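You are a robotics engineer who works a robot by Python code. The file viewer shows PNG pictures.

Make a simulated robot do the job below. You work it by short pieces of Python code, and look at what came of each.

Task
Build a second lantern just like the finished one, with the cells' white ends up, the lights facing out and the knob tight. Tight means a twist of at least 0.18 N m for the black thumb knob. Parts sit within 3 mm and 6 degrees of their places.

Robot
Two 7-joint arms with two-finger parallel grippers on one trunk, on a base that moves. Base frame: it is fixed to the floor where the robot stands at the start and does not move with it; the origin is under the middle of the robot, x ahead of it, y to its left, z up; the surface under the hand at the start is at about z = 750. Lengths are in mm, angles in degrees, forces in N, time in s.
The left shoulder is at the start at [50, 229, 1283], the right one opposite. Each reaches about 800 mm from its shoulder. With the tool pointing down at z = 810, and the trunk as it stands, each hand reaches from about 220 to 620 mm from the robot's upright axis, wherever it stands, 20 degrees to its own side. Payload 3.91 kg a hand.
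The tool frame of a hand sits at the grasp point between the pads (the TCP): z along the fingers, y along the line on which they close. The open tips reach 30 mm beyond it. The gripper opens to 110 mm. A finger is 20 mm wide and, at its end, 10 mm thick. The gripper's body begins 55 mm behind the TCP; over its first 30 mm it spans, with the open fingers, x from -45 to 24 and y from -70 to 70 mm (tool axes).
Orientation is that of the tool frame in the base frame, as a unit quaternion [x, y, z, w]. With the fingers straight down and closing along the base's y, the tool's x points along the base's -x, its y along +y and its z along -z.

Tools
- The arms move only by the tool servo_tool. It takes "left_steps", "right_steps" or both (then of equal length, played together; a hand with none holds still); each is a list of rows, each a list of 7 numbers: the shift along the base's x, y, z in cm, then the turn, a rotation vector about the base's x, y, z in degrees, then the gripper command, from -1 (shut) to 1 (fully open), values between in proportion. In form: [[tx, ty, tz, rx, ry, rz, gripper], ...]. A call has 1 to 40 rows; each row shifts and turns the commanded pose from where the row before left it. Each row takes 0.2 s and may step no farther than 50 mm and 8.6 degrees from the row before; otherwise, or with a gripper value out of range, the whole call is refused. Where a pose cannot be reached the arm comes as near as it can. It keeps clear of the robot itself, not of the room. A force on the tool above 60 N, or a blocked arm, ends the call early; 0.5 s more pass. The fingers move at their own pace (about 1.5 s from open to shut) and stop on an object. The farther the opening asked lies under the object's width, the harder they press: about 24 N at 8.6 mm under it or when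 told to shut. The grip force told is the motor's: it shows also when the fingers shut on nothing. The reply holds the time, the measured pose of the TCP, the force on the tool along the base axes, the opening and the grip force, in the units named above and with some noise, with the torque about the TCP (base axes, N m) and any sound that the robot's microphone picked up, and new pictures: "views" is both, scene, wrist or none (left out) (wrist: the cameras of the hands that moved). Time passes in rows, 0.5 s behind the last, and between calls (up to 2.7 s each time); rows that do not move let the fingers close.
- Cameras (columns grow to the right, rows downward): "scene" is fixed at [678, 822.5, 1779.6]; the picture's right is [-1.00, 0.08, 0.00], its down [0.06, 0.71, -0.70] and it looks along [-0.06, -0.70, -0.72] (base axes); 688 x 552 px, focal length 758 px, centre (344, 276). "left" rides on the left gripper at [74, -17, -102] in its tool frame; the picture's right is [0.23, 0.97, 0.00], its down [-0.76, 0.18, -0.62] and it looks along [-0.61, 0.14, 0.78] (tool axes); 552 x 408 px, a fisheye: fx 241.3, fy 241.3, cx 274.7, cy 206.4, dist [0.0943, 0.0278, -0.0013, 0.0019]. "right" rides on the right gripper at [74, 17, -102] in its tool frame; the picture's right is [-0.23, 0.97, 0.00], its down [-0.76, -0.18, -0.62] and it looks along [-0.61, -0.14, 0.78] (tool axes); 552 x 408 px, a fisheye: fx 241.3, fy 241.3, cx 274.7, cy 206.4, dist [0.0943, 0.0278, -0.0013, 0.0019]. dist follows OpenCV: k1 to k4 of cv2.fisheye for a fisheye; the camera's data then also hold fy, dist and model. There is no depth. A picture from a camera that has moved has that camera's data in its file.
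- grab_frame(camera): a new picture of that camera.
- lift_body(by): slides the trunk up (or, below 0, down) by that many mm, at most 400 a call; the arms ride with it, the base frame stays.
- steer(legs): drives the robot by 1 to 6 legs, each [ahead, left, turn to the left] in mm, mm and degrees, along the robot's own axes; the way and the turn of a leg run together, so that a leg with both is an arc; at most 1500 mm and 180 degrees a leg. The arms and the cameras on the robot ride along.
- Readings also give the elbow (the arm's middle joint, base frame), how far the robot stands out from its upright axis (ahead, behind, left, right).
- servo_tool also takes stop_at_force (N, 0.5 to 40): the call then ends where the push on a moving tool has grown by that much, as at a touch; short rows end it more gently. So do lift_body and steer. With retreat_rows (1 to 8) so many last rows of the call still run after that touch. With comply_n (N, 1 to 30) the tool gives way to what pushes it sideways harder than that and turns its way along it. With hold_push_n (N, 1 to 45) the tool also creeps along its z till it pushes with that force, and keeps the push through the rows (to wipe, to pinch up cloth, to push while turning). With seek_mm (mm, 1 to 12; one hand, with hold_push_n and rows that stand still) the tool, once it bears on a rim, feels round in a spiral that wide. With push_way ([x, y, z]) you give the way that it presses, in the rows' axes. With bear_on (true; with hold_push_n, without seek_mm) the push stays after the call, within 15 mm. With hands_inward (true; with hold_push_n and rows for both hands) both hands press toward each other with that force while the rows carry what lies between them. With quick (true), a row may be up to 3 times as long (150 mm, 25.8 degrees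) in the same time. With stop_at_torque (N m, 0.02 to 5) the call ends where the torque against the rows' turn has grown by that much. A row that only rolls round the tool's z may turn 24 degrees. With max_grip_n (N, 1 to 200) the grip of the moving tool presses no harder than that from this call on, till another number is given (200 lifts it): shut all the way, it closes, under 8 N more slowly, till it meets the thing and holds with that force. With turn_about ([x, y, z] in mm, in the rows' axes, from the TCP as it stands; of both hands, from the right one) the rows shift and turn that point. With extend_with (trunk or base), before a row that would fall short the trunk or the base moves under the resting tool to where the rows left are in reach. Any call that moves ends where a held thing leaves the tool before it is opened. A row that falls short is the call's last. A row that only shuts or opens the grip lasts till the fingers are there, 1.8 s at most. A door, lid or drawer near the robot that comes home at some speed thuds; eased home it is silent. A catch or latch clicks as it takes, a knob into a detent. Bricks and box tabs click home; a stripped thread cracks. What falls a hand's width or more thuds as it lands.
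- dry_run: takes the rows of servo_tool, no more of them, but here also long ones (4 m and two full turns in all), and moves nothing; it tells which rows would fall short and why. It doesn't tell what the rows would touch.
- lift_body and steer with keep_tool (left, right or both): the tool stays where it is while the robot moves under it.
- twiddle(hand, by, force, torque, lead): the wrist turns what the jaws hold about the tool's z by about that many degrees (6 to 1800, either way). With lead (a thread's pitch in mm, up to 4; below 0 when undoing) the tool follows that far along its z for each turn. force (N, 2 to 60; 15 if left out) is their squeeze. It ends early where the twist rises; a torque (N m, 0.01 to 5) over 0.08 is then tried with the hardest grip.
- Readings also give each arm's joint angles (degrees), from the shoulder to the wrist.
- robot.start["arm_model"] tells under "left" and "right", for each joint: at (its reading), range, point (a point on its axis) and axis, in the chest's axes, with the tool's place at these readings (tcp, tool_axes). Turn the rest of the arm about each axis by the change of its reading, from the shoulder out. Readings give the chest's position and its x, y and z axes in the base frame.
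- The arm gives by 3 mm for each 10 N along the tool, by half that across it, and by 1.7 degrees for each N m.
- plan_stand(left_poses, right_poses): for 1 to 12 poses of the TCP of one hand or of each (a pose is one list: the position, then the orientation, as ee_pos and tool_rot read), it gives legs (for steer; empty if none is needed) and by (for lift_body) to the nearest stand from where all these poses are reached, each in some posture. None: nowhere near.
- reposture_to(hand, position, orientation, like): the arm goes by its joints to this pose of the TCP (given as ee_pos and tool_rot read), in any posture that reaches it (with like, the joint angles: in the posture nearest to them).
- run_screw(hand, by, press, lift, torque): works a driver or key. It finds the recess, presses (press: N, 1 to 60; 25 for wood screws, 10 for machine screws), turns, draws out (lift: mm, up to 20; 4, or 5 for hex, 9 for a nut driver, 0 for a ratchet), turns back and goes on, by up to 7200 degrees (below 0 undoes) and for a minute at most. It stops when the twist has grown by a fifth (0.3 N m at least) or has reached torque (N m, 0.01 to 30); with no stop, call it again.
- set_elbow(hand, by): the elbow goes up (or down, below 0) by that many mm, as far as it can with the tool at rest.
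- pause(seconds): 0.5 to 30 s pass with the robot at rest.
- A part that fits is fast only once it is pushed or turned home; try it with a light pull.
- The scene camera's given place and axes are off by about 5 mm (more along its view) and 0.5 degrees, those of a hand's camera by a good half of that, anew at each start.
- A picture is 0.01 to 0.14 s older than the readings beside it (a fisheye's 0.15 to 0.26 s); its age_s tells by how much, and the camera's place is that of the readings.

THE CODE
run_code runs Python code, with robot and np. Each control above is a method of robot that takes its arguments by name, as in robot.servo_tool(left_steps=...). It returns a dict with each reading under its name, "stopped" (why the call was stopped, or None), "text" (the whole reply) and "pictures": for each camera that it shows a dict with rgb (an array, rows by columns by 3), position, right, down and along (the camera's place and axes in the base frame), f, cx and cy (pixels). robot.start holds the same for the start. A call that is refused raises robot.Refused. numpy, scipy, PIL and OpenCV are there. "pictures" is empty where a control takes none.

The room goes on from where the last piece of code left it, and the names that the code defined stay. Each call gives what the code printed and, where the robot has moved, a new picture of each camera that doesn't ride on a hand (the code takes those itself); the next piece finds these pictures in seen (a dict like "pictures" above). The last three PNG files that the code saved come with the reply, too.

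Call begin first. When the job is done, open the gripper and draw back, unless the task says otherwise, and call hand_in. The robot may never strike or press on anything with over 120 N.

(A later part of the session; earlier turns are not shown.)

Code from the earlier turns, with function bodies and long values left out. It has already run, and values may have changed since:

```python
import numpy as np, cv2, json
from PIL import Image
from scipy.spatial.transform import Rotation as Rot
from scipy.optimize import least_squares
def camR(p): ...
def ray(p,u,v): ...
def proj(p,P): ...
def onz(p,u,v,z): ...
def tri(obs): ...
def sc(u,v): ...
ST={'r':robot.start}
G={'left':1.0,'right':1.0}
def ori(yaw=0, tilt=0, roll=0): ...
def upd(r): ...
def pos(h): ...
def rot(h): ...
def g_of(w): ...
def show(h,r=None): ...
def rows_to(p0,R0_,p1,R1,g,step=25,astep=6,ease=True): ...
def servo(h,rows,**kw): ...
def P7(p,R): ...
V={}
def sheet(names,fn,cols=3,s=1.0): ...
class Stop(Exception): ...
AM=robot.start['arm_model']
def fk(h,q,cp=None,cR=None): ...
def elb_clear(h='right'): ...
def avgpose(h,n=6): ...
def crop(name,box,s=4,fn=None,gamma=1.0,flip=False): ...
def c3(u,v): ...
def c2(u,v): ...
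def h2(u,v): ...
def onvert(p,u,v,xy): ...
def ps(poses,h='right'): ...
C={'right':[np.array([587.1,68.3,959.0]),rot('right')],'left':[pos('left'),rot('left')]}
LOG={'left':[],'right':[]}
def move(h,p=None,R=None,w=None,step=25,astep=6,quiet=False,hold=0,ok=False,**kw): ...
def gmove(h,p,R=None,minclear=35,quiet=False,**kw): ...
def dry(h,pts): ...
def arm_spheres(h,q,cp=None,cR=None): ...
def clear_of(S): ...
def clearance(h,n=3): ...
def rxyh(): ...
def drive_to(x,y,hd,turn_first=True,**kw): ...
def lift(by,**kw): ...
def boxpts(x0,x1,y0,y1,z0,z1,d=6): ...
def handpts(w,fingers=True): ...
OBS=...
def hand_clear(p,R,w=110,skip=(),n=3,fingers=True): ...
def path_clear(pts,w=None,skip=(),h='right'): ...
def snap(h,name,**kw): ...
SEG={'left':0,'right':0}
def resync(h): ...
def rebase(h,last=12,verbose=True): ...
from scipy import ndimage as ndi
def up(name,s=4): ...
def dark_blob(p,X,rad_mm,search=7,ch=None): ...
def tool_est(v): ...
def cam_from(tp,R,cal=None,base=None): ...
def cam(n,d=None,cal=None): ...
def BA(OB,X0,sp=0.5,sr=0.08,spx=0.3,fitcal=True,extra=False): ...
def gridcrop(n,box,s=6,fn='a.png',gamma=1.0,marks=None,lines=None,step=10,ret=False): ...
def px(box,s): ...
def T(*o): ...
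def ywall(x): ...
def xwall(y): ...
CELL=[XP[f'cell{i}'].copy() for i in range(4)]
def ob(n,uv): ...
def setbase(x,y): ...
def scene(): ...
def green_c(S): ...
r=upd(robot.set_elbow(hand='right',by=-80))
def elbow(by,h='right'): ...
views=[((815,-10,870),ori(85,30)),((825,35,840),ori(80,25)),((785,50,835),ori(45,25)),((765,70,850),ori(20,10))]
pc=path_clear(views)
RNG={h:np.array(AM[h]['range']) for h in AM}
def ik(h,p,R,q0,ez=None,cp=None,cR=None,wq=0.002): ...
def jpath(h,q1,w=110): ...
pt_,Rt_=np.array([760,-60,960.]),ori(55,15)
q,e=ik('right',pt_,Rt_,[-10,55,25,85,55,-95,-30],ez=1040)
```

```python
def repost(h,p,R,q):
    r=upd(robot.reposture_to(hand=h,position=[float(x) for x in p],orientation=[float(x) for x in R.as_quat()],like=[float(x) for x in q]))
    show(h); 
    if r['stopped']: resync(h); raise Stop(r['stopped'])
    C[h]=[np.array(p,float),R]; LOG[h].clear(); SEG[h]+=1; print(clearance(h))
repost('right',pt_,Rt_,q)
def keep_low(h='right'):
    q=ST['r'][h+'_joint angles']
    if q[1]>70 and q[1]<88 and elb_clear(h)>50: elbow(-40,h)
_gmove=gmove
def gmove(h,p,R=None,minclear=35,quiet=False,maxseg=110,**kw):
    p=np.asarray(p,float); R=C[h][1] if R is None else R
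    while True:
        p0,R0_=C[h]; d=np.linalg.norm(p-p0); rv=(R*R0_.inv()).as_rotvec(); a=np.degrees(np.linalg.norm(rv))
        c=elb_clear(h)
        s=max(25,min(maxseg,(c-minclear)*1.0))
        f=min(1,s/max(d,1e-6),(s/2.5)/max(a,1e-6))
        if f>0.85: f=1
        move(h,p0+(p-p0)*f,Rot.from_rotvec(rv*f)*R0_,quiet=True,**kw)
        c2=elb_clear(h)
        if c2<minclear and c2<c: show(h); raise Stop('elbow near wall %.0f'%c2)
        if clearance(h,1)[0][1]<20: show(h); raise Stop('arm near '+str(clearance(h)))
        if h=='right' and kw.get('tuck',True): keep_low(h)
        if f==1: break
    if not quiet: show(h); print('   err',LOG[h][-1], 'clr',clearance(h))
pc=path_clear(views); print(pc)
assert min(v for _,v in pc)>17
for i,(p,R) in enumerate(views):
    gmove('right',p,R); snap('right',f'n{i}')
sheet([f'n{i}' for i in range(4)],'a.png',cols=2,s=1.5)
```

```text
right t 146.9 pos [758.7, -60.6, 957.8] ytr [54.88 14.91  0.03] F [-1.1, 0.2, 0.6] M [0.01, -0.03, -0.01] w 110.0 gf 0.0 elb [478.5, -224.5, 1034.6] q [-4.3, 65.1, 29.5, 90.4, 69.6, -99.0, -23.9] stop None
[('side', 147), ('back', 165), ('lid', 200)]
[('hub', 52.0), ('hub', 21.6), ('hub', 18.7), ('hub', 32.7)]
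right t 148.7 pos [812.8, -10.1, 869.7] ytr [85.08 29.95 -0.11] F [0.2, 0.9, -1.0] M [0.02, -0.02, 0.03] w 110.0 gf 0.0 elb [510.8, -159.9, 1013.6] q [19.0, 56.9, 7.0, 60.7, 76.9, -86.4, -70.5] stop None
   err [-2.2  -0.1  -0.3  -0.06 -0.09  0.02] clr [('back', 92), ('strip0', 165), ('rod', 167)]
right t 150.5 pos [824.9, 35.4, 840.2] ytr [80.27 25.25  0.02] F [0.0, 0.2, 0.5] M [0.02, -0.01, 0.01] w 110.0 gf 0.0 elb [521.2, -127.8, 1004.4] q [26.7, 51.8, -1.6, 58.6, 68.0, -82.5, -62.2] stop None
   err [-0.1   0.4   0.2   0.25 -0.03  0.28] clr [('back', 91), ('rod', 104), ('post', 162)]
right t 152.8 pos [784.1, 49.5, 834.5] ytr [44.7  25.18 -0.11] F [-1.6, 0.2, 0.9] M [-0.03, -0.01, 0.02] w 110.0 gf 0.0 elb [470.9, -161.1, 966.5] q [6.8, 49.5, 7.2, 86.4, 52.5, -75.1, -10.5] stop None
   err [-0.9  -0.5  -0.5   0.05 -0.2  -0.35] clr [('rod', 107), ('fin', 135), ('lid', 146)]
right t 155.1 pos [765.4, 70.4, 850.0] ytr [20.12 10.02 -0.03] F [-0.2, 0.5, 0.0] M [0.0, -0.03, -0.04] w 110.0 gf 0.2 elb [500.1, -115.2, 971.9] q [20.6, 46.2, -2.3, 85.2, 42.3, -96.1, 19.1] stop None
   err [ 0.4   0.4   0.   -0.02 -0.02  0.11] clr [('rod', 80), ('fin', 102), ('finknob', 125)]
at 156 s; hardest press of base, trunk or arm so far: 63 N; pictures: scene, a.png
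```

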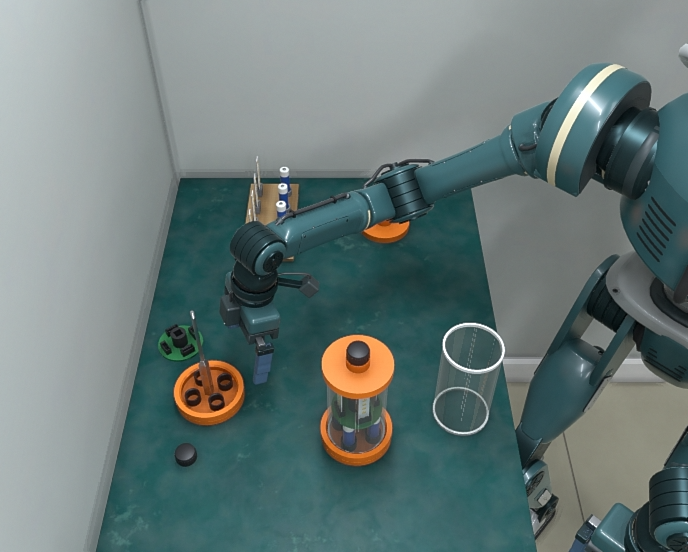

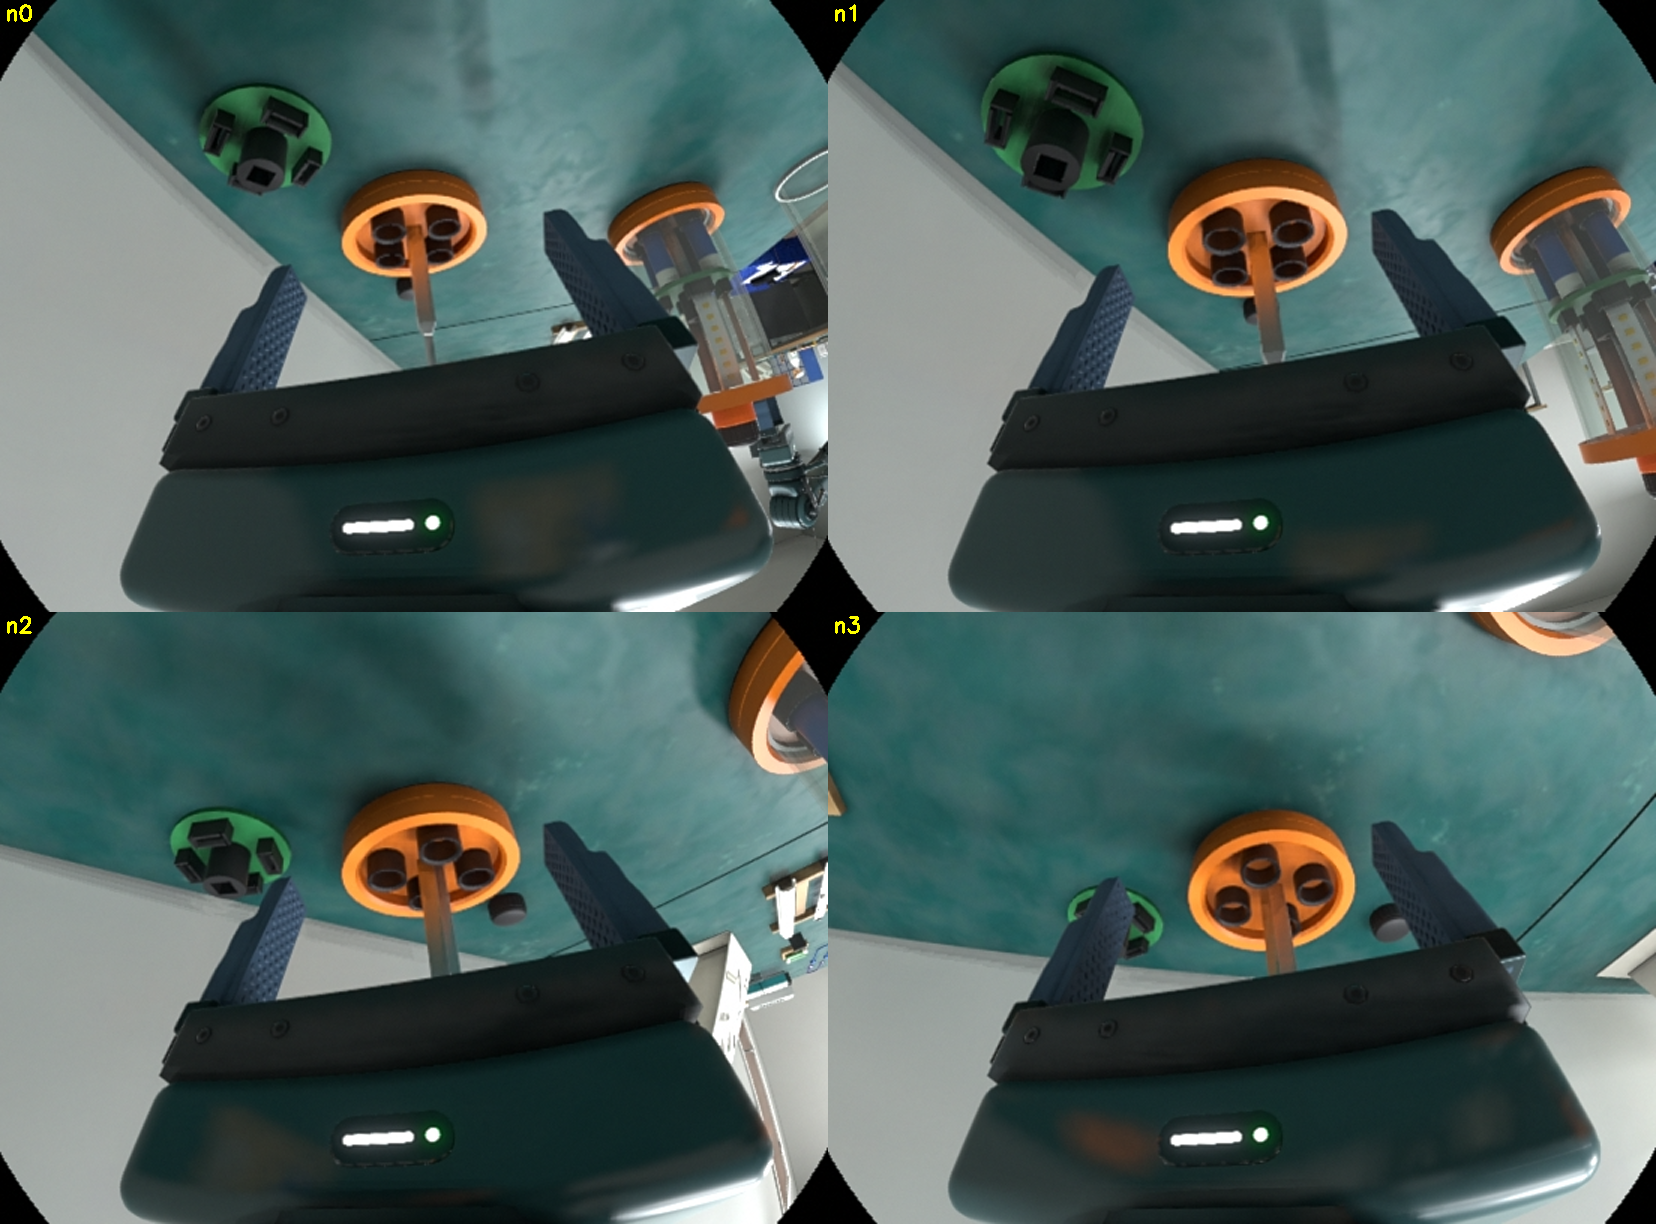

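```python
def ortho(n,c,half=65,ppm=6,gamma=1.0,u=(0,-1,0),v=(-1,0,0),grid=10,lines=None):
    cm=cam(n) if isinstance(n,str) else n
    hu,hv=(half,half) if np.isscalar(half) else half
    a=(np.arange(int(2*hu*ppm))+.5)/ppm-hu; b=(np.arange(int(2*hv*ppm))+.5)/ppm-hv
    u=np.array(u,float);v=np.array(v,float)
    Pn=np.asarray(c,float)+a[None,:,None]*u+b[:,None,None]*v
    uv=proj(cm,Pn).astype(np.float32)
    im=cv2.remap(cm['rgb'],uv[...,0],uv[...,1],cv2.INTER_CUBIC)
    im=np.ascontiguousarray((255*(im/255.)**gamma).astype(np.uint8))
    if grid:
        for k in range(-int(hu//grid),int(hu//grid)+1):
            for j in range(-int(hv//grid),int(hv//grid)+1):
                cv2.drawMarker(im,(int((k*grid+hu)*ppm),int((j*grid+hv)*ppm)),(255,0,0) if k==0 and j==0 else (0,255,255),0,9 if k==0 and j==0 else 3,1)
    for l in(lines or []):
        col=(255,0,255)
        if isinstance(l,tuple): l,col=l
        q=np.c_[((l-c)@u+hu)*ppm-.5,((l-c)@v+hv)*ppm-.5]
        cv2.polylines(im,[np.round(q*16).astype(np.int32)],False,col,1,cv2.LINE_AA,4)
    if isinstance(n,str): cv2.putText(im,n,(5,20),0,0.6,(255,255,0),2)
    return im
def tile(ims,fn='a.png',cols=2):
    H=max(i.shape[0] for i in ims);W=max(i.shape[1] for i in ims)
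    ims=[np.pad(i,((0,H-i.shape[0]),(0,W-i.shape[1]),(0,0))) for i in ims]
    while len(ims)%cols: ims.append(np.zeros_like(ims[0]))
    Image.fromarray(np.vstack([np.hstack(ims[i:i+cols]) for i in range(0,len(ims),cols)])).save(fn)
tile([ortho(n,(835,102.6,776),65,6,gamma=0.7) for n in('n0','n1','n2','n3')],'a.png')
gridcrop('n1',(90,25,360,255),6,'b.png',gamma=0.6)
```

```text
at 156 s; hardest press of base, trunk or arm so far: 63 N; pictures: a.png, b.png
```

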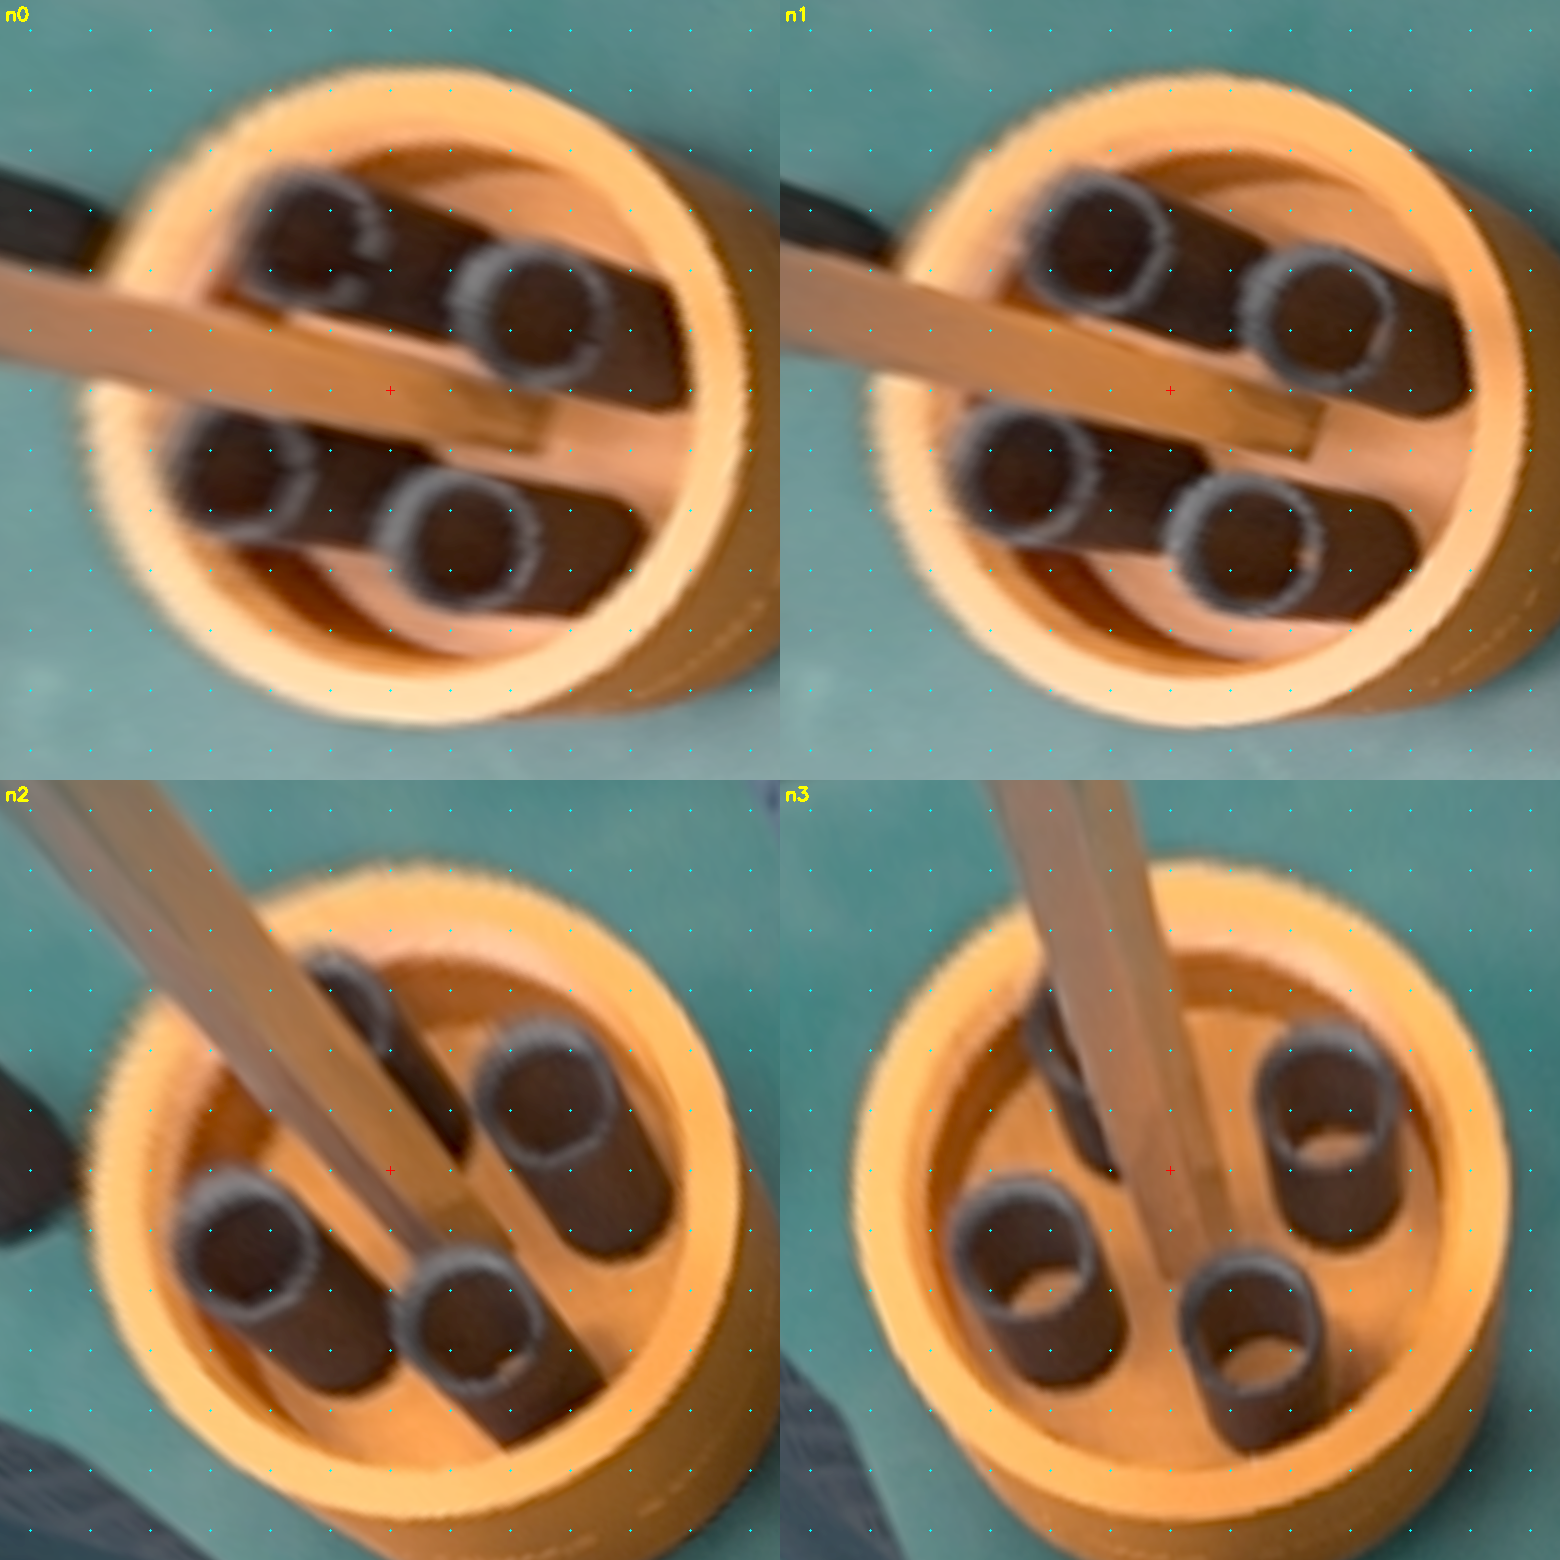

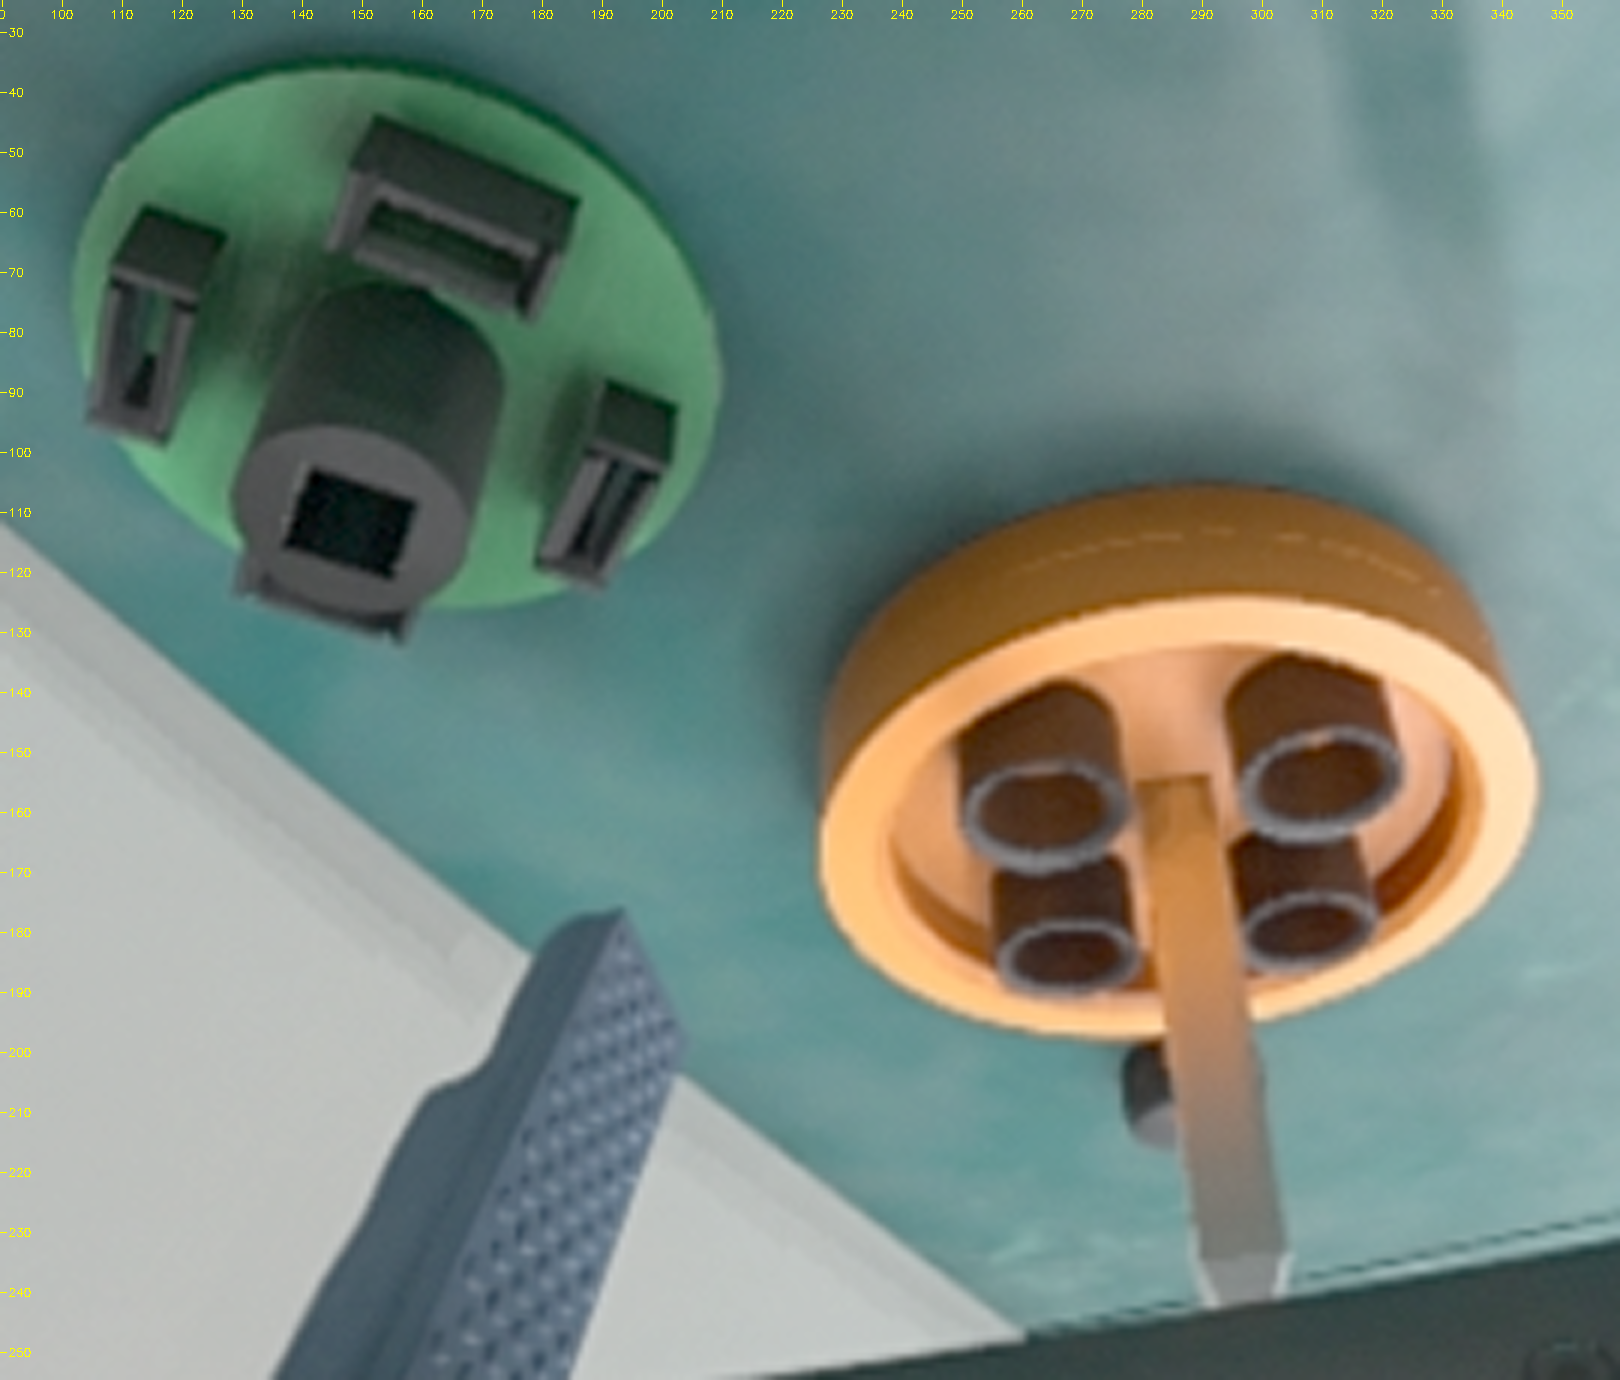

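```python
def samp(img,uv):
    return ndi.map_coordinates(img,[uv[...,1],uv[...,0]],order=3,mode='nearest',prefilter=False)
_pre={}
def chan(cm,wts):
    key=(id(cm['rgb']),tuple(wts))
    if key not in _pre: _pre[key]=(ndi.spline_filter(cm['rgb'].astype(float)@np.array(wts,float),3),cm['rgb'])
    return _pre[key][0]
def circ(c,r,n=72,a0=0,a1=360,ax=None):
    th=np.radians(np.linspace(a0,a1,n)); 
    e1,e2=(np.array([1.,0,0]),np.array([0,1.,0])) if ax is None else ax
    return np.asarray(c,float)+r*(np.cos(th)[:,None]*e1+np.sin(th)[:,None]*e2)
def circ_e(c,r,n=72,a0=0,a1=360,ax=None):
    """points, tangent step, outward step"""
    return circ(c,r,n,a0,a1,ax),circ(c,r,n,a0+.5,a1+.5,ax),circ(c,r+.3,n,a0,a1,ax)
def line_e(a,b,out,n=12):
    a=np.asarray(a,float);b=np.asarray(b,float); t=np.linspace(0,1,n)[:,None]; Pn=a+(b-a)*t
    return Pn,Pn+(b-a)*0.01,Pn+np.asarray(out,float)*0.3
def gmask(w):
    c=cam_from(np.zeros(3),Rot.identity()); m=np.zeros((408,552),np.uint8)
    for s in(1,-1):
        for (t,z0,z1) in((10,0,30),(16,-60,8)):
            q=proj(c,boxpts(-10.5,10.5,w/2-.5,w/2+t,z0,z1+.5,5)*[1,s,1]); cv2.fillConvexPoly(m,cv2.convexHull(q.astype(np.int32)),1)
    cv2.fillPoly(m,[np.array([[100,305],[118,262],[135,258],[190,258],[290,240],[390,220],[445,208],[470,225],[475,270],[520,350],[520,408],[75,408]])],1)
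    return cv2.dilate(m,np.ones((3,3),np.uint8))>0
def efit(model,x0,views,free=None,iters=(4,2.5,1.5,1.2),sp=0.3,prior=None,pv=True,verbose=True,mask=True):
    """model(x,cam)->list of ((P,Pt,Pout),weights,kind,minmag). kind: -1 channel falls outward, +1 rises, 0 either, 'r' ridge"""
    x=np.array(x0,float); free=list(range(len(x))) if free is None else free
    cams=[cam(n) if isinstance(n,str) else n for n in views]; D=np.zeros((len(cams),3))
    ms=[gmask(V[n]['w'] if isinstance(n,str) else n.get('w',110)) if mask else np.zeros((408,552),bool) for n in views]
    def cm_(i,D): c=dict(cams[i]); c['position']=c['position']+D[i]; return c
    for rng in iters:
        M=[]
        for i in range(len(cams)):
            c=cm_(i,D); mi=[]
            for (Pn,Pt,Po),wts,kind,mm in model(x,cams[i]):
                u=proj(c,Pn); t=proj(c,Pt)-u; o=proj(c,Po)-u
                nn=np.c_[t[:,1],-t[:,0]]; nn/=np.linalg.norm(nn,axis=1,keepdims=True)+1e-12; nn*=np.sign((nn*o).sum(1))[:,None]
                ss=np.arange(-rng,rng+.01,0.1); img=chan(c,wts); U=u[:,None]+ss[None,:,None]*nn[:,None]
                if kind=='r': g=samp(img,U)-0.5*(samp(img,U+1.6*nn[:,None])+samp(img,U-1.6*nn[:,None]))
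                else:
                    g=samp(img,U+.6*nn[:,None])-samp(img,U-.6*nn[:,None]); g=np.abs(g) if kind==0 else g*kind
                j=g.argmax(1); gm=g.max(1); ok=(gm>mm)&(j>0)&(j<len(ss)-1)&(u[:,0]>3)&(u[:,0]<548)&(u[:,1]>3)&(u[:,1]<404)
                ui=np.clip(np.round(u).astype(int),0,[551,407]); ok&=~ms[i][ui[:,1],ui[:,0]]
                mi.append((u+ss[j][:,None]*nn,nn,ok))
            M.append(mi)
        def res(z,raw=False):
            xx=x.copy(); xx[free]=z[:len(free)]; DD=z[len(free):].reshape(-1,3) if pv else D; out=[]
            for i in range(len(cams)):
                c=cm_(i,DD)
                for ((Pn,_,_),_,_,_),(m,nn,ok) in zip(model(xx,cams[i]),M[i]): out.append(((proj(c,Pn)-m)*nn).sum(1)[ok])
            e=np.concatenate(out)
            if raw: return e
            k=max(0.25,rng/5); e=np.sign(e)*k*np.sqrt(np.log1p((e/k)**2))/0.5
            return np.r_[e,(DD/sp).ravel() if pv else [],prior(xx) if prior else [],(xx-x0)[free]*0.01]
        s=least_squares(res,np.r_[x[free],D.ravel() if pv else []]); x[free]=s.x[:len(free)]
        if pv: D=s.x[len(free):].reshape(-1,3)
    e=res(s.x,True); sd=np.sqrt(np.diag(np.linalg.pinv(s.jac.T@s.jac)))[:len(free)]
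    if verbose: print('fit',x,'sd',sd,'n',len(e),'mad %.2f'%np.median(np.abs(e)),'D',np.round(D,1).tolist() if pv else '')
    efit.D=D; efit.n=len(e); efit.mad=np.median(np.abs(e))
    return x
def cyl_sides(c0,c1,r,cm,n=8):
    c0=np.asarray(c0,float);c1=np.asarray(c1,float); a=(c1-c0)/np.linalg.norm(c1-c0); d=cm['position']-c0; d=d-a*(d@a); L=np.linalg.norm(d); d/=L; s=np.cross(a,d); ca=r/L; sa=np.sqrt(1-ca*ca)
    return [line_e(c0+r*(ca*d+k*sa*s),c1+r*(ca*d+k*sa*s),k*s,n) for k in(1,-1)]
def dirv(a): return np.array([np.cos(np.radians(a)),np.sin(np.radians(a)),0])
CUPS_USED=set()
def base_model(x,cm):
    cx,cy,yaw,zr,ro,zc,ra,rc,ri=x; out=[(circ_e((cx,cy,zr),ro,90),(1,0,0),-1,25)]
    for k in range(4):
        if k in CUPS_USED: continue
        out.append((circ_e(np.array([cx,cy,zc])+ra*dirv(yaw+90*k),rc,24),(-0.4,0,1),'r',10))
    return out
xb=efit(base_model,[834.4,102.4,27,772.5,53.5,776,27.8,11,46],['n0','n1','n2','n3'])
def draw(model,x,n): return [m[0][0] for m in model(x,cam(n))]
tile([gridcrop(n,np.r_[proj(cam(n),(834,102,775))-70,proj(cam(n),(834,102,775))+70],5,lines=[proj(cam(n),l) for l in draw(base_model,xb,n)],ret=True,gamma=0.7) for n in('n0','n1','n2','n3')])
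```

```text
fit [834.31 101.69  26.9  773.14  55.48 776.25  28.07  10.63  46.  ] sd [  0.24   0.31   0.14   0.3    0.11   0.3    0.09   0.06 100.  ] n 638 mad 0.11 D [[-0.2, -0.1, -0.5], [0.2, -0.1, 0.1], [-0.3, 0.1, 0.3], [0.2, -0.0, 0.1]]
at 156 s; hardest press of base, trunk or arm so far: 63 N; pictures: a.png
```

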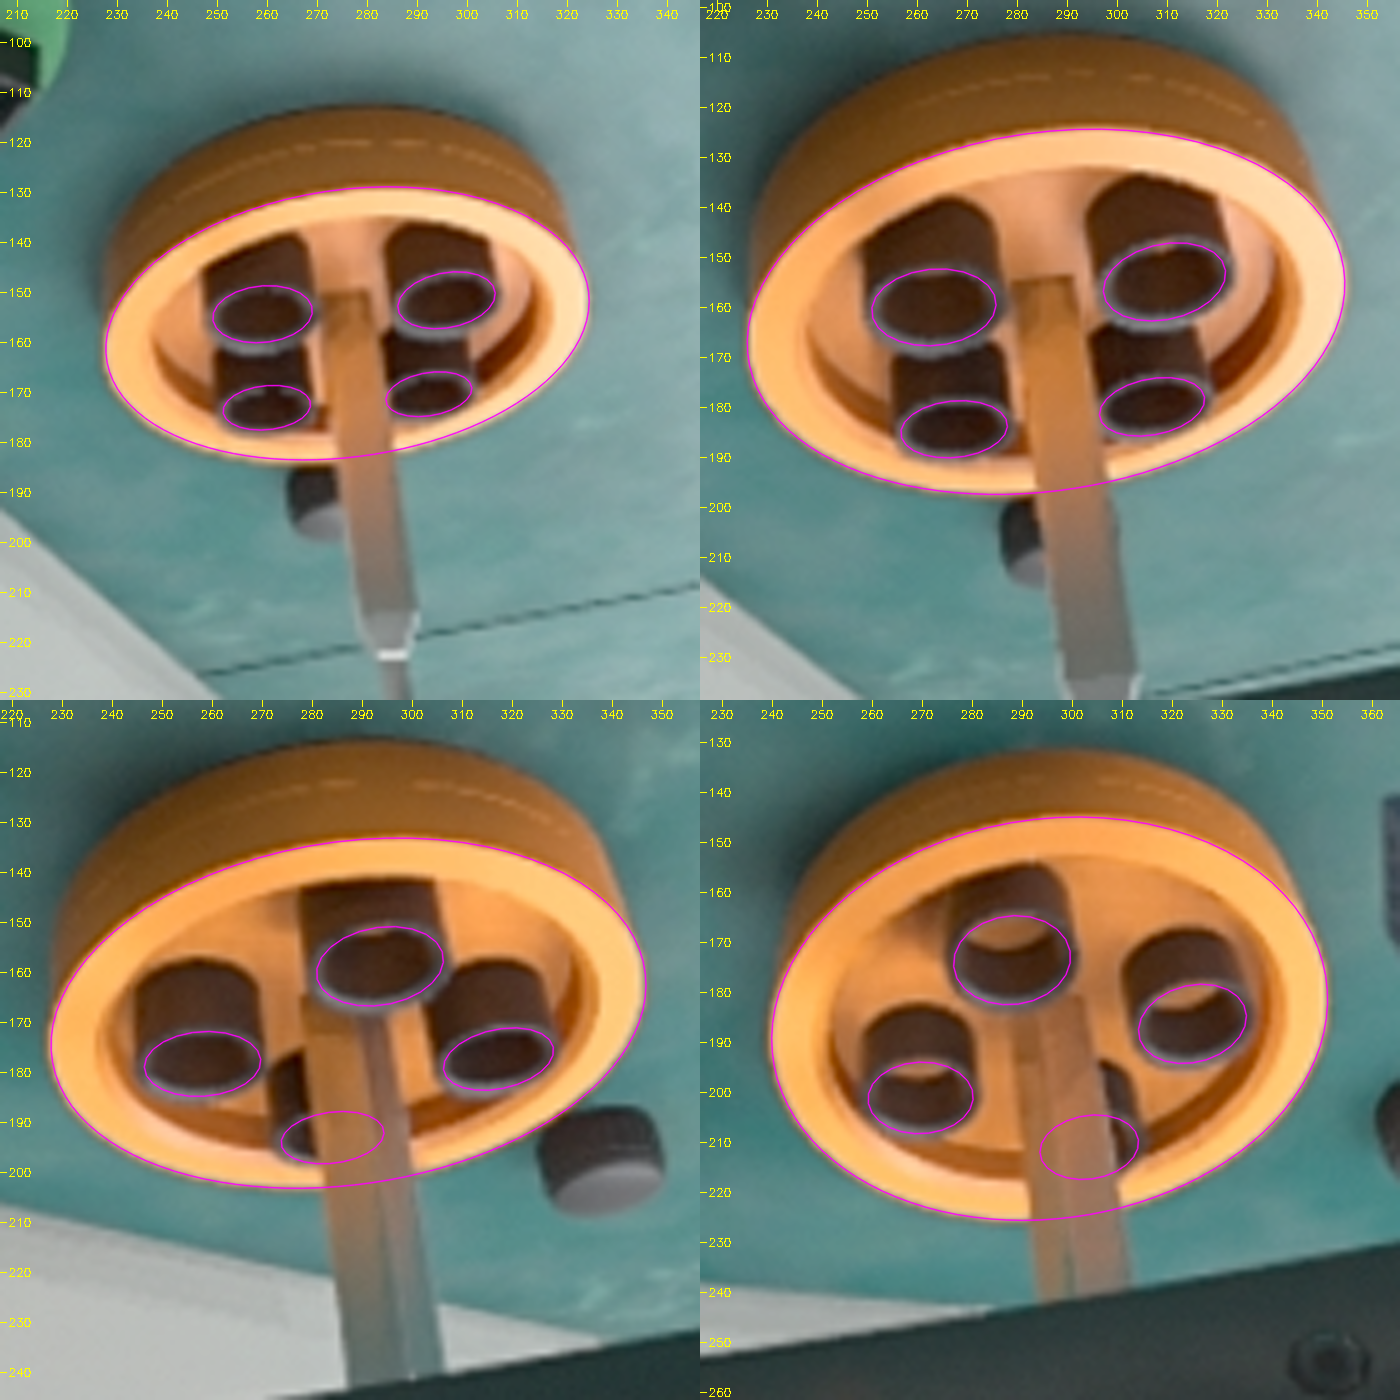

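```python
BASE=xb.copy(); setbase(*BASE[:2])
rebase('right')
def tcp_for(Gp,R,zt,xt=0): return np.asarray(Gp,float)-R.apply([xt,0,zt])
def camC(n):
    v=V[n]; R=tool_est(v)[1]; c=cam_from(v['cpos'],R); c['rgb']=v['rgb']; c['w']=v['w']; return c
def camT(n):
    v=V[n]; c=cam_from(np.zeros(3),Rot.identity()); c['rgb']=v['rgb']; c['w']=v['w']; return c
Rp=ori(-5.1,28); Gp=np.r_[CELL[0][:2],810]; Tp=tcp_for(Gp,Rp,18)
path=[((730,-60,900),ori(10,20)),(Tp+[0,0,75],Rp),(Tp+[0,0,40],Rp)]
print(path_clear(path,w=110),hand_clear(Tp,Rp,34,n=5)); print(dry('right',path+[(Tp,Rp)]))
gmove('right',*path[0]); gmove('right',*path[1],w=34); gmove('right',*path[2])
snap('right','p0',save=True)
for i in range(4):
    uv=dark_blob(cam('p0'),CELL[i],3.5,search=4)
    if uv is not None: print(i,onz(cam('p0'),*uv,821.65)-CELL[i],onz(camC('p0'),*uv,821.65)-CELL[i])
```

```text
rebase [-0.7   0.05 -0.15  0.05 -0.08  0.02] sd [0.98 0.38 0.27 0.12 0.07 0.23] 4
[('rod', 45.7), ('strip0', 36.3), ('cell1', 12.7)] [('cell0', 7.0), ('cell1', 10.2), ('strip0', 33.6), ('strip1', 37.5), ('table', 44.7)]
every row is in reach
right t 158.4 pos [731.6, -58.8, 900.3] ytr [ 9.9  19.89  0.01] F [-0.3, 0.6, -0.3] M [0.01, 0.01, 0.02] w 110.0 gf 0.1 elb [422.7, -215.2, 974.6] q [-12.8, 49.6, 33.1, 105.9, 45.7, -94.3, 21.8] stop None
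   err [ 1.6   1.2   0.3  -0.01  0.11 -0.09] clr [('lid', 144), ('side', 151), ('table', 165)]
right t 161.3 pos [703.1, -229.9, 900.6] ytr [-5.16 27.58 -0.15] F [0.3, 0.2, 0.0] M [0.02, 0.02, 0.02] w 33.6 gf 0.2 elb [337.4, -239.8, 959.4] q [-29.7, 37.7, 62.9, 104.9, 43.1, -87.5, 10.7] stop None
   err [ 0.73 -1.56 -0.29 -0.1   0.43 -0.13] clr [('side', 118), ('table', 148), ('lid', 158)]
right t 162.3 pos [702.5, -228.7, 865.3] ytr [-5.17 28.05 -0.13] F [1.1, -0.3, -0.2] M [-0.01, 0.01, 0.0] w 33.6 gf 0.1 elb [326.8, -232.7, 943.7] q [-29.2, 34.6, 59.6, 102.7, 40.7, -81.9, 9.6] stop None
   err [ 0.13 -0.36 -0.59 -0.12 -0.04 -0.13] clr [('side', 125), ('table', 137), ('lid', 151)]
0 [-0.51  0.33  0.  ] [0.06 0.72 0.  ]
1 [-0.19  0.14 -0.  ] [ 0.38  0.43 -0.  ]
2 [-0.15  0.07 -0.04] [ 0.41  0.25 -0.04]
3 [-0.16  0.17  0.05] [0.4  0.25 0.05]
at 163 s; hardest press of base, trunk or arm so far: 63 N; pictures: scene, p0.png
```

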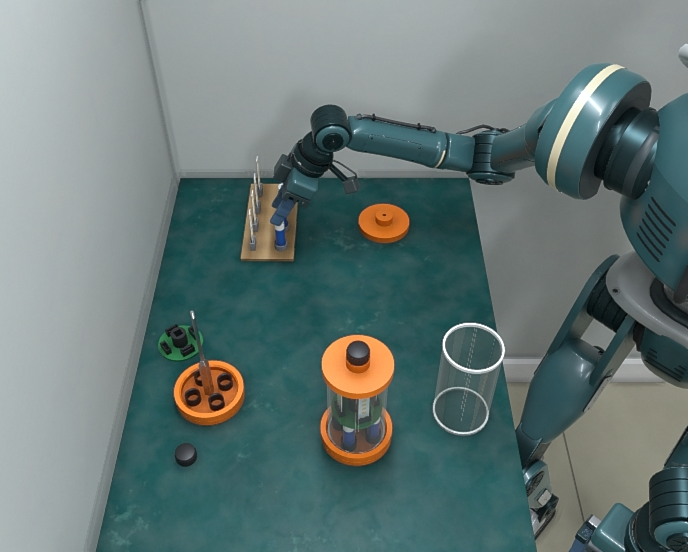

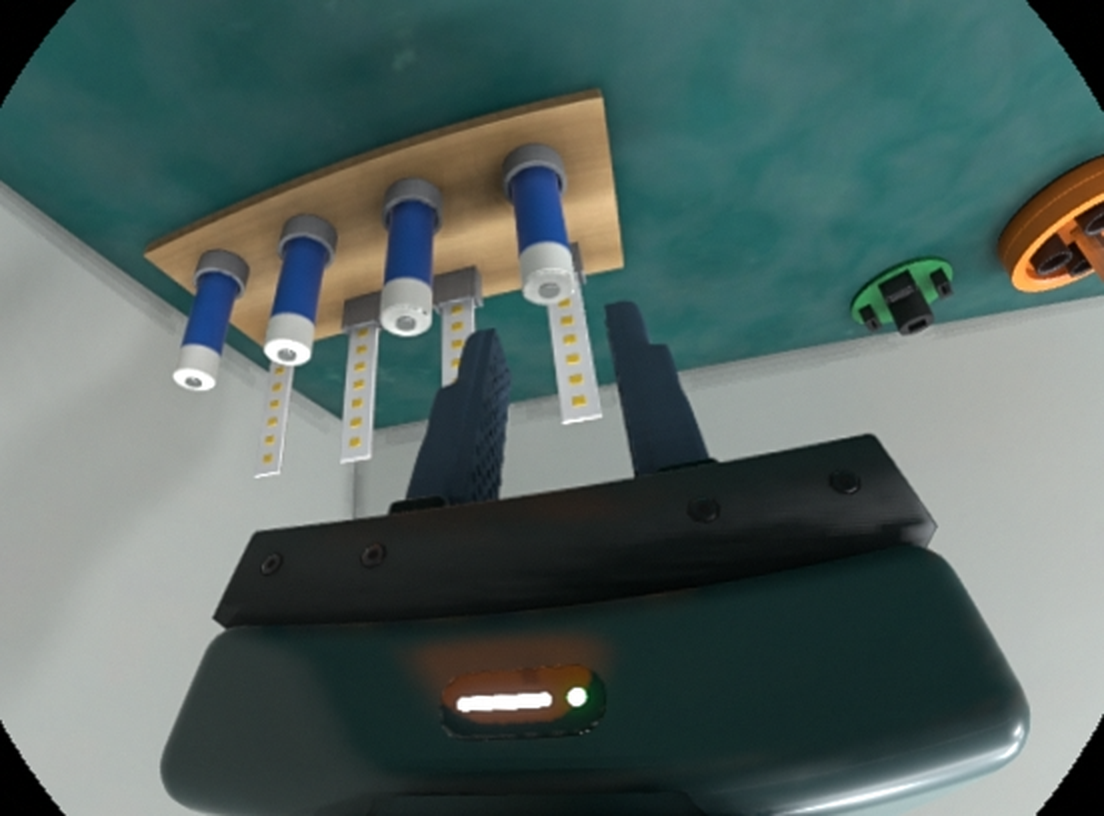

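```python
def finger_lines(w,c):
    L=[]
    for s in(1,-1):
        L.append(proj(c,np.array([[10,s*w/2,z] for z in np.linspace(-55,30,12)]+[[-10,s*w/2,z] for z in np.linspace(30,-55,12)])))
        L.append((proj(c,np.array([[10,s*w/2,30],[10,s*(w/2+10),30],[10,s*(w/2+10),0],[10,s*(w/2+15),0],[10,s*(w/2+15),-25],[10,s*(w/2+15),-50]])),(0,255,255)))
    return L
c=camT('p0')
a=gridcrop('p0',(190,135,370,270),8,lines=finger_lines(33.6,c),ret=True,gamma=0.6)
b=gridcrop('k02',(120,165,220,280),7,lines=finger_lines(110,c),ret=True,gamma=0.6)
d=gridcrop('k02',(350,125,450,240),7,lines=finger_lines(110,c),ret=True,gamma=0.6)
tile([a],'a.png',1); tile([b,d],'b.png')
```

```text
at 163 s; hardest press of base, trunk or arm so far: 63 N; pictures: a.png, b.png
```

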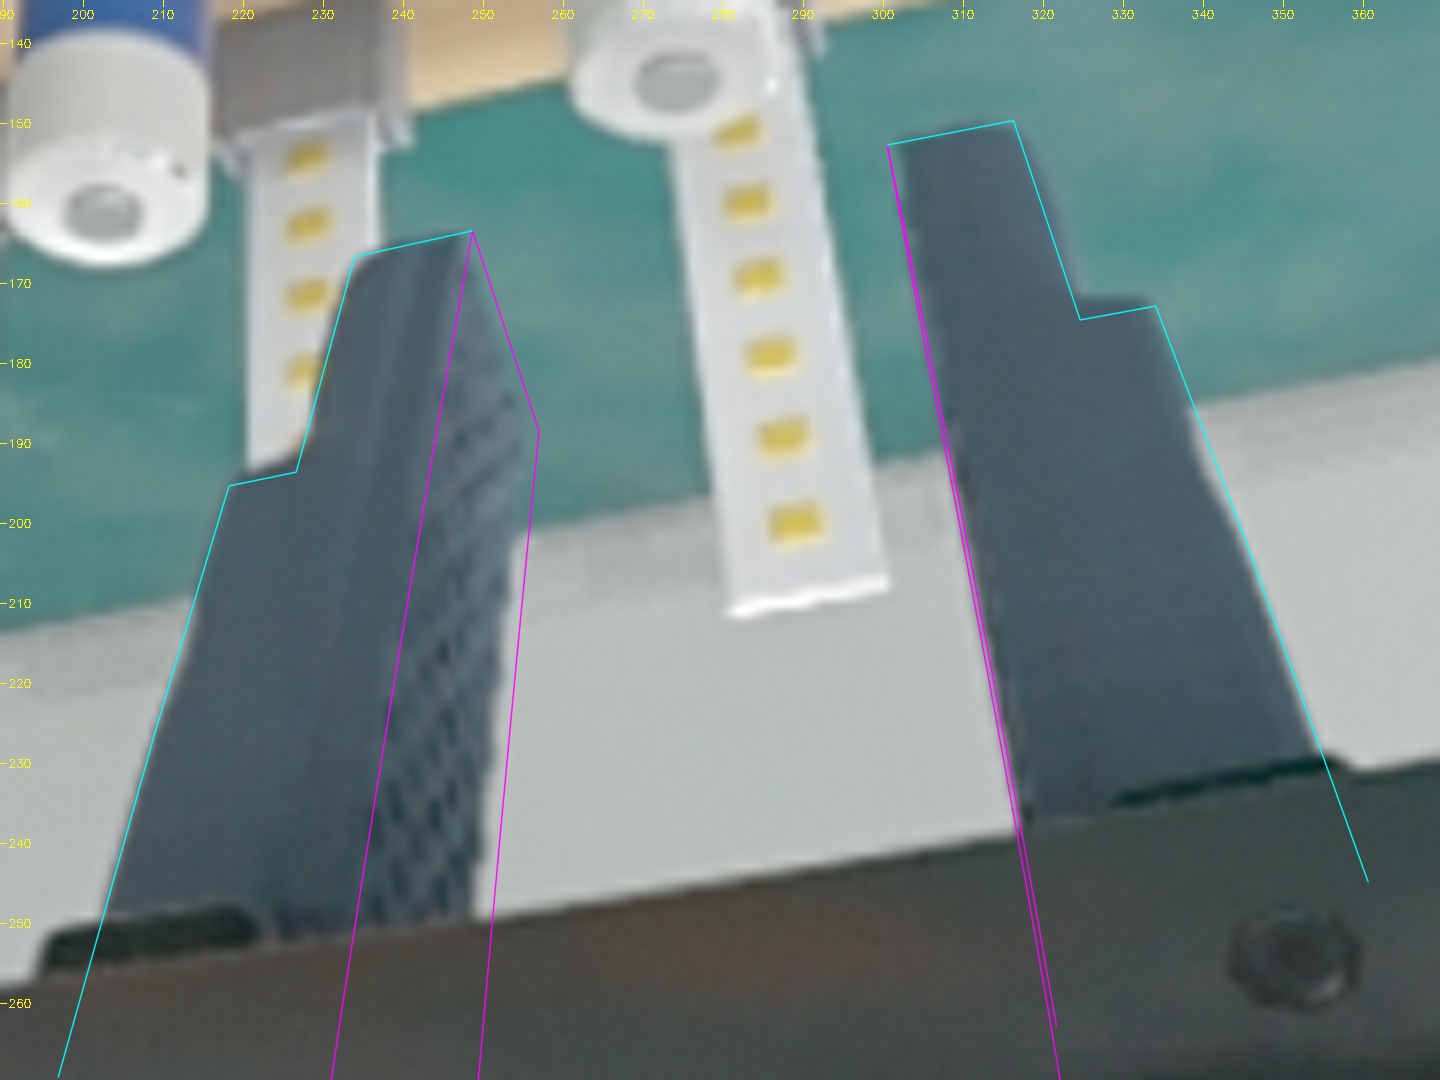

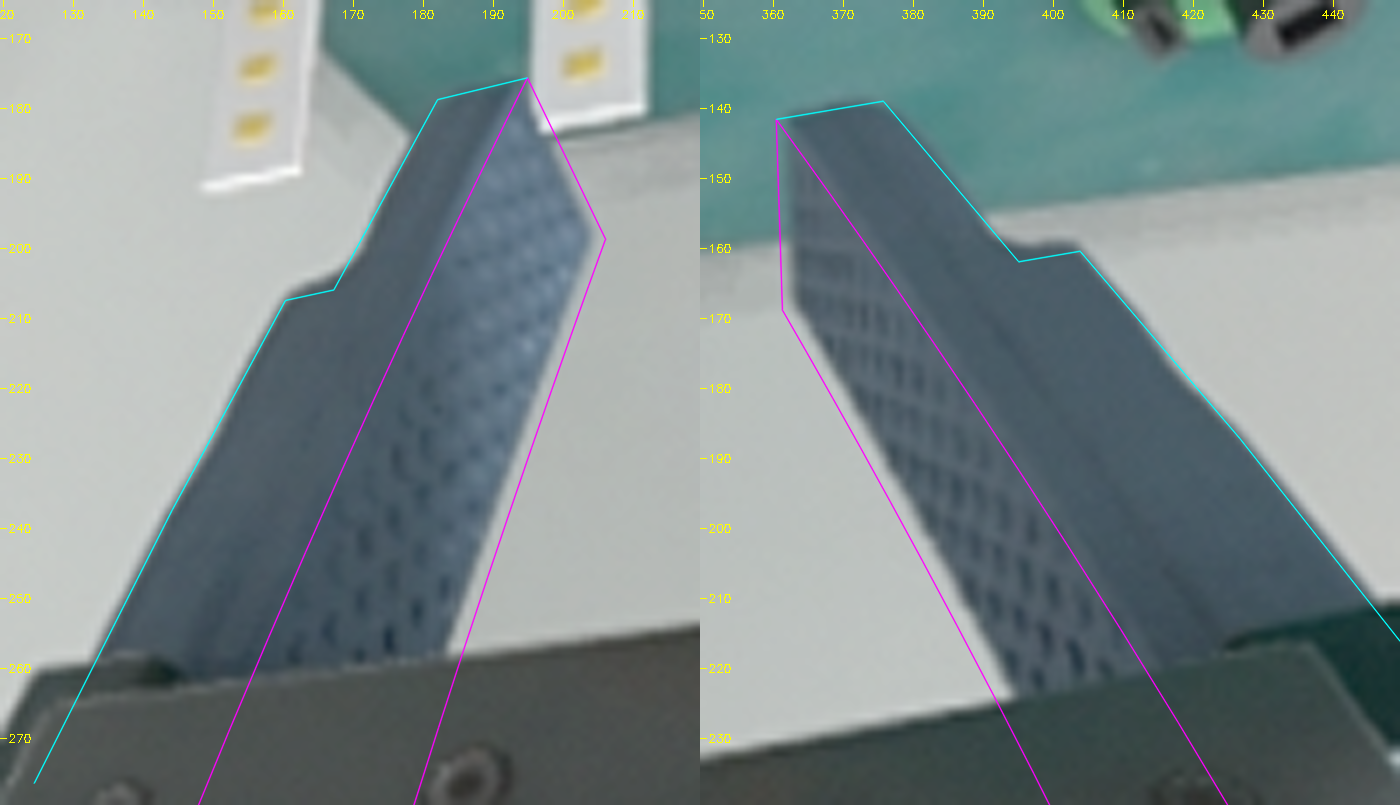

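```python
def grip(h,w=0,n=1,**kw):
    G[h]=g_of(w); r=servo(h,[[0,0,0,0,0,0,G[h]]]*(n+2),**kw); show(h)
    if r['stopped']: resync(h); raise Stop(r['stopped'])
    return r
def meanF(h='right',s=1.0):
    r=upd(robot.pause(seconds=s)); return np.array(r[h+'_mean force'])
def sounds(r):
    return [l for l in r['text'].split('\n') if not l.startswith(('left_','right_','time_s','trunk','robot x','stands','chest','right joints','left joints'))]
Tp=Tp+[0.3,0.4,0]
move('right',Tp,step=8,stop_at_force=6)
snap('right','p1')
F0=meanF(); r=grip('right',0); print(F0,meanF(),sounds(r))
snap('right','p2')
r=move('right',Tp+[0,0,25],step=5,stop_at_force=12); print(meanF(),sounds(r))
move('right',Tp+[0,0,60],step=15)
snap('right','p3')
tile([gridcrop(n,(170,50,390,260),3,ret=True) for n in('p1','p2','p3')],'a.png',3)
```

```text
right t 165.0 pos [704.3, -227.0, 825.0] ytr [-5.07 27.93 -0.04] F [-0.1, 0.5, 0.0] M [0.0, -0.01, 0.01] w 33.6 gf 0.1 elb [317.9, -221.2, 935.1] q [-28.1, 32.2, 55.9, 99.0, 38.3, -76.2, 8.2] stop None
   err [ 1.63  0.94 -0.89] [-0.03  0.07  0.01]
right t 167.8 pos [704.3, -226.8, 825.2] ytr [-5.07 27.93 -0.04] F [0.7, 0.2, -0.5] M [0.0, -0.01, -0.01] w 16.8 gf 24.4 elb [317.9, -221.2, 935.1] q [-28.1, 32.2, 55.9, 99.0, 38.3, -76.2, 8.2] stop None
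[ 0.15 -0.16 -0.04] [ 0.22 -0.05  0.54] ['hardest press of base, trunk or arm so far: 63 N', 'stops so far: 4']
right t 171.0 pos [703.6, -228.0, 852.1] ytr [-5.07 27.93 -0.04] F [0.4, 1.0, -0.1] M [0.0, -0.01, 0.01] w 16.8 gf 24.2 elb [324.7, -226.1, 942.4] q [-28.7, 33.7, 58.1, 101.6, 39.6, -80.0, 9.2] stop None
   err [ 0.93 -0.06  1.21] [-0.03  0.07  0.01]
[ 0.18  0.09 -0.37] ['hardest press of base, trunk or arm so far: 63 N', 'stops so far: 4']
right t 173.1 pos [702.4, -227.6, 885.7] ytr [-5.07 27.93 -0.04] F [0.5, 0.6, -0.5] M [0.04, 0.02, 0.01] w 16.8 gf 23.7 elb [334.2, -235.6, 949.1] q [-29.2, 36.2, 61.4, 104.2, 41.7, -85.1, 10.1] stop None
   err [-0.27  0.34 -0.19] [-0.03  0.07  0.01]
at 174 s; hardest press of base, trunk or arm so far: 63 N; pictures: scene, a.png
```

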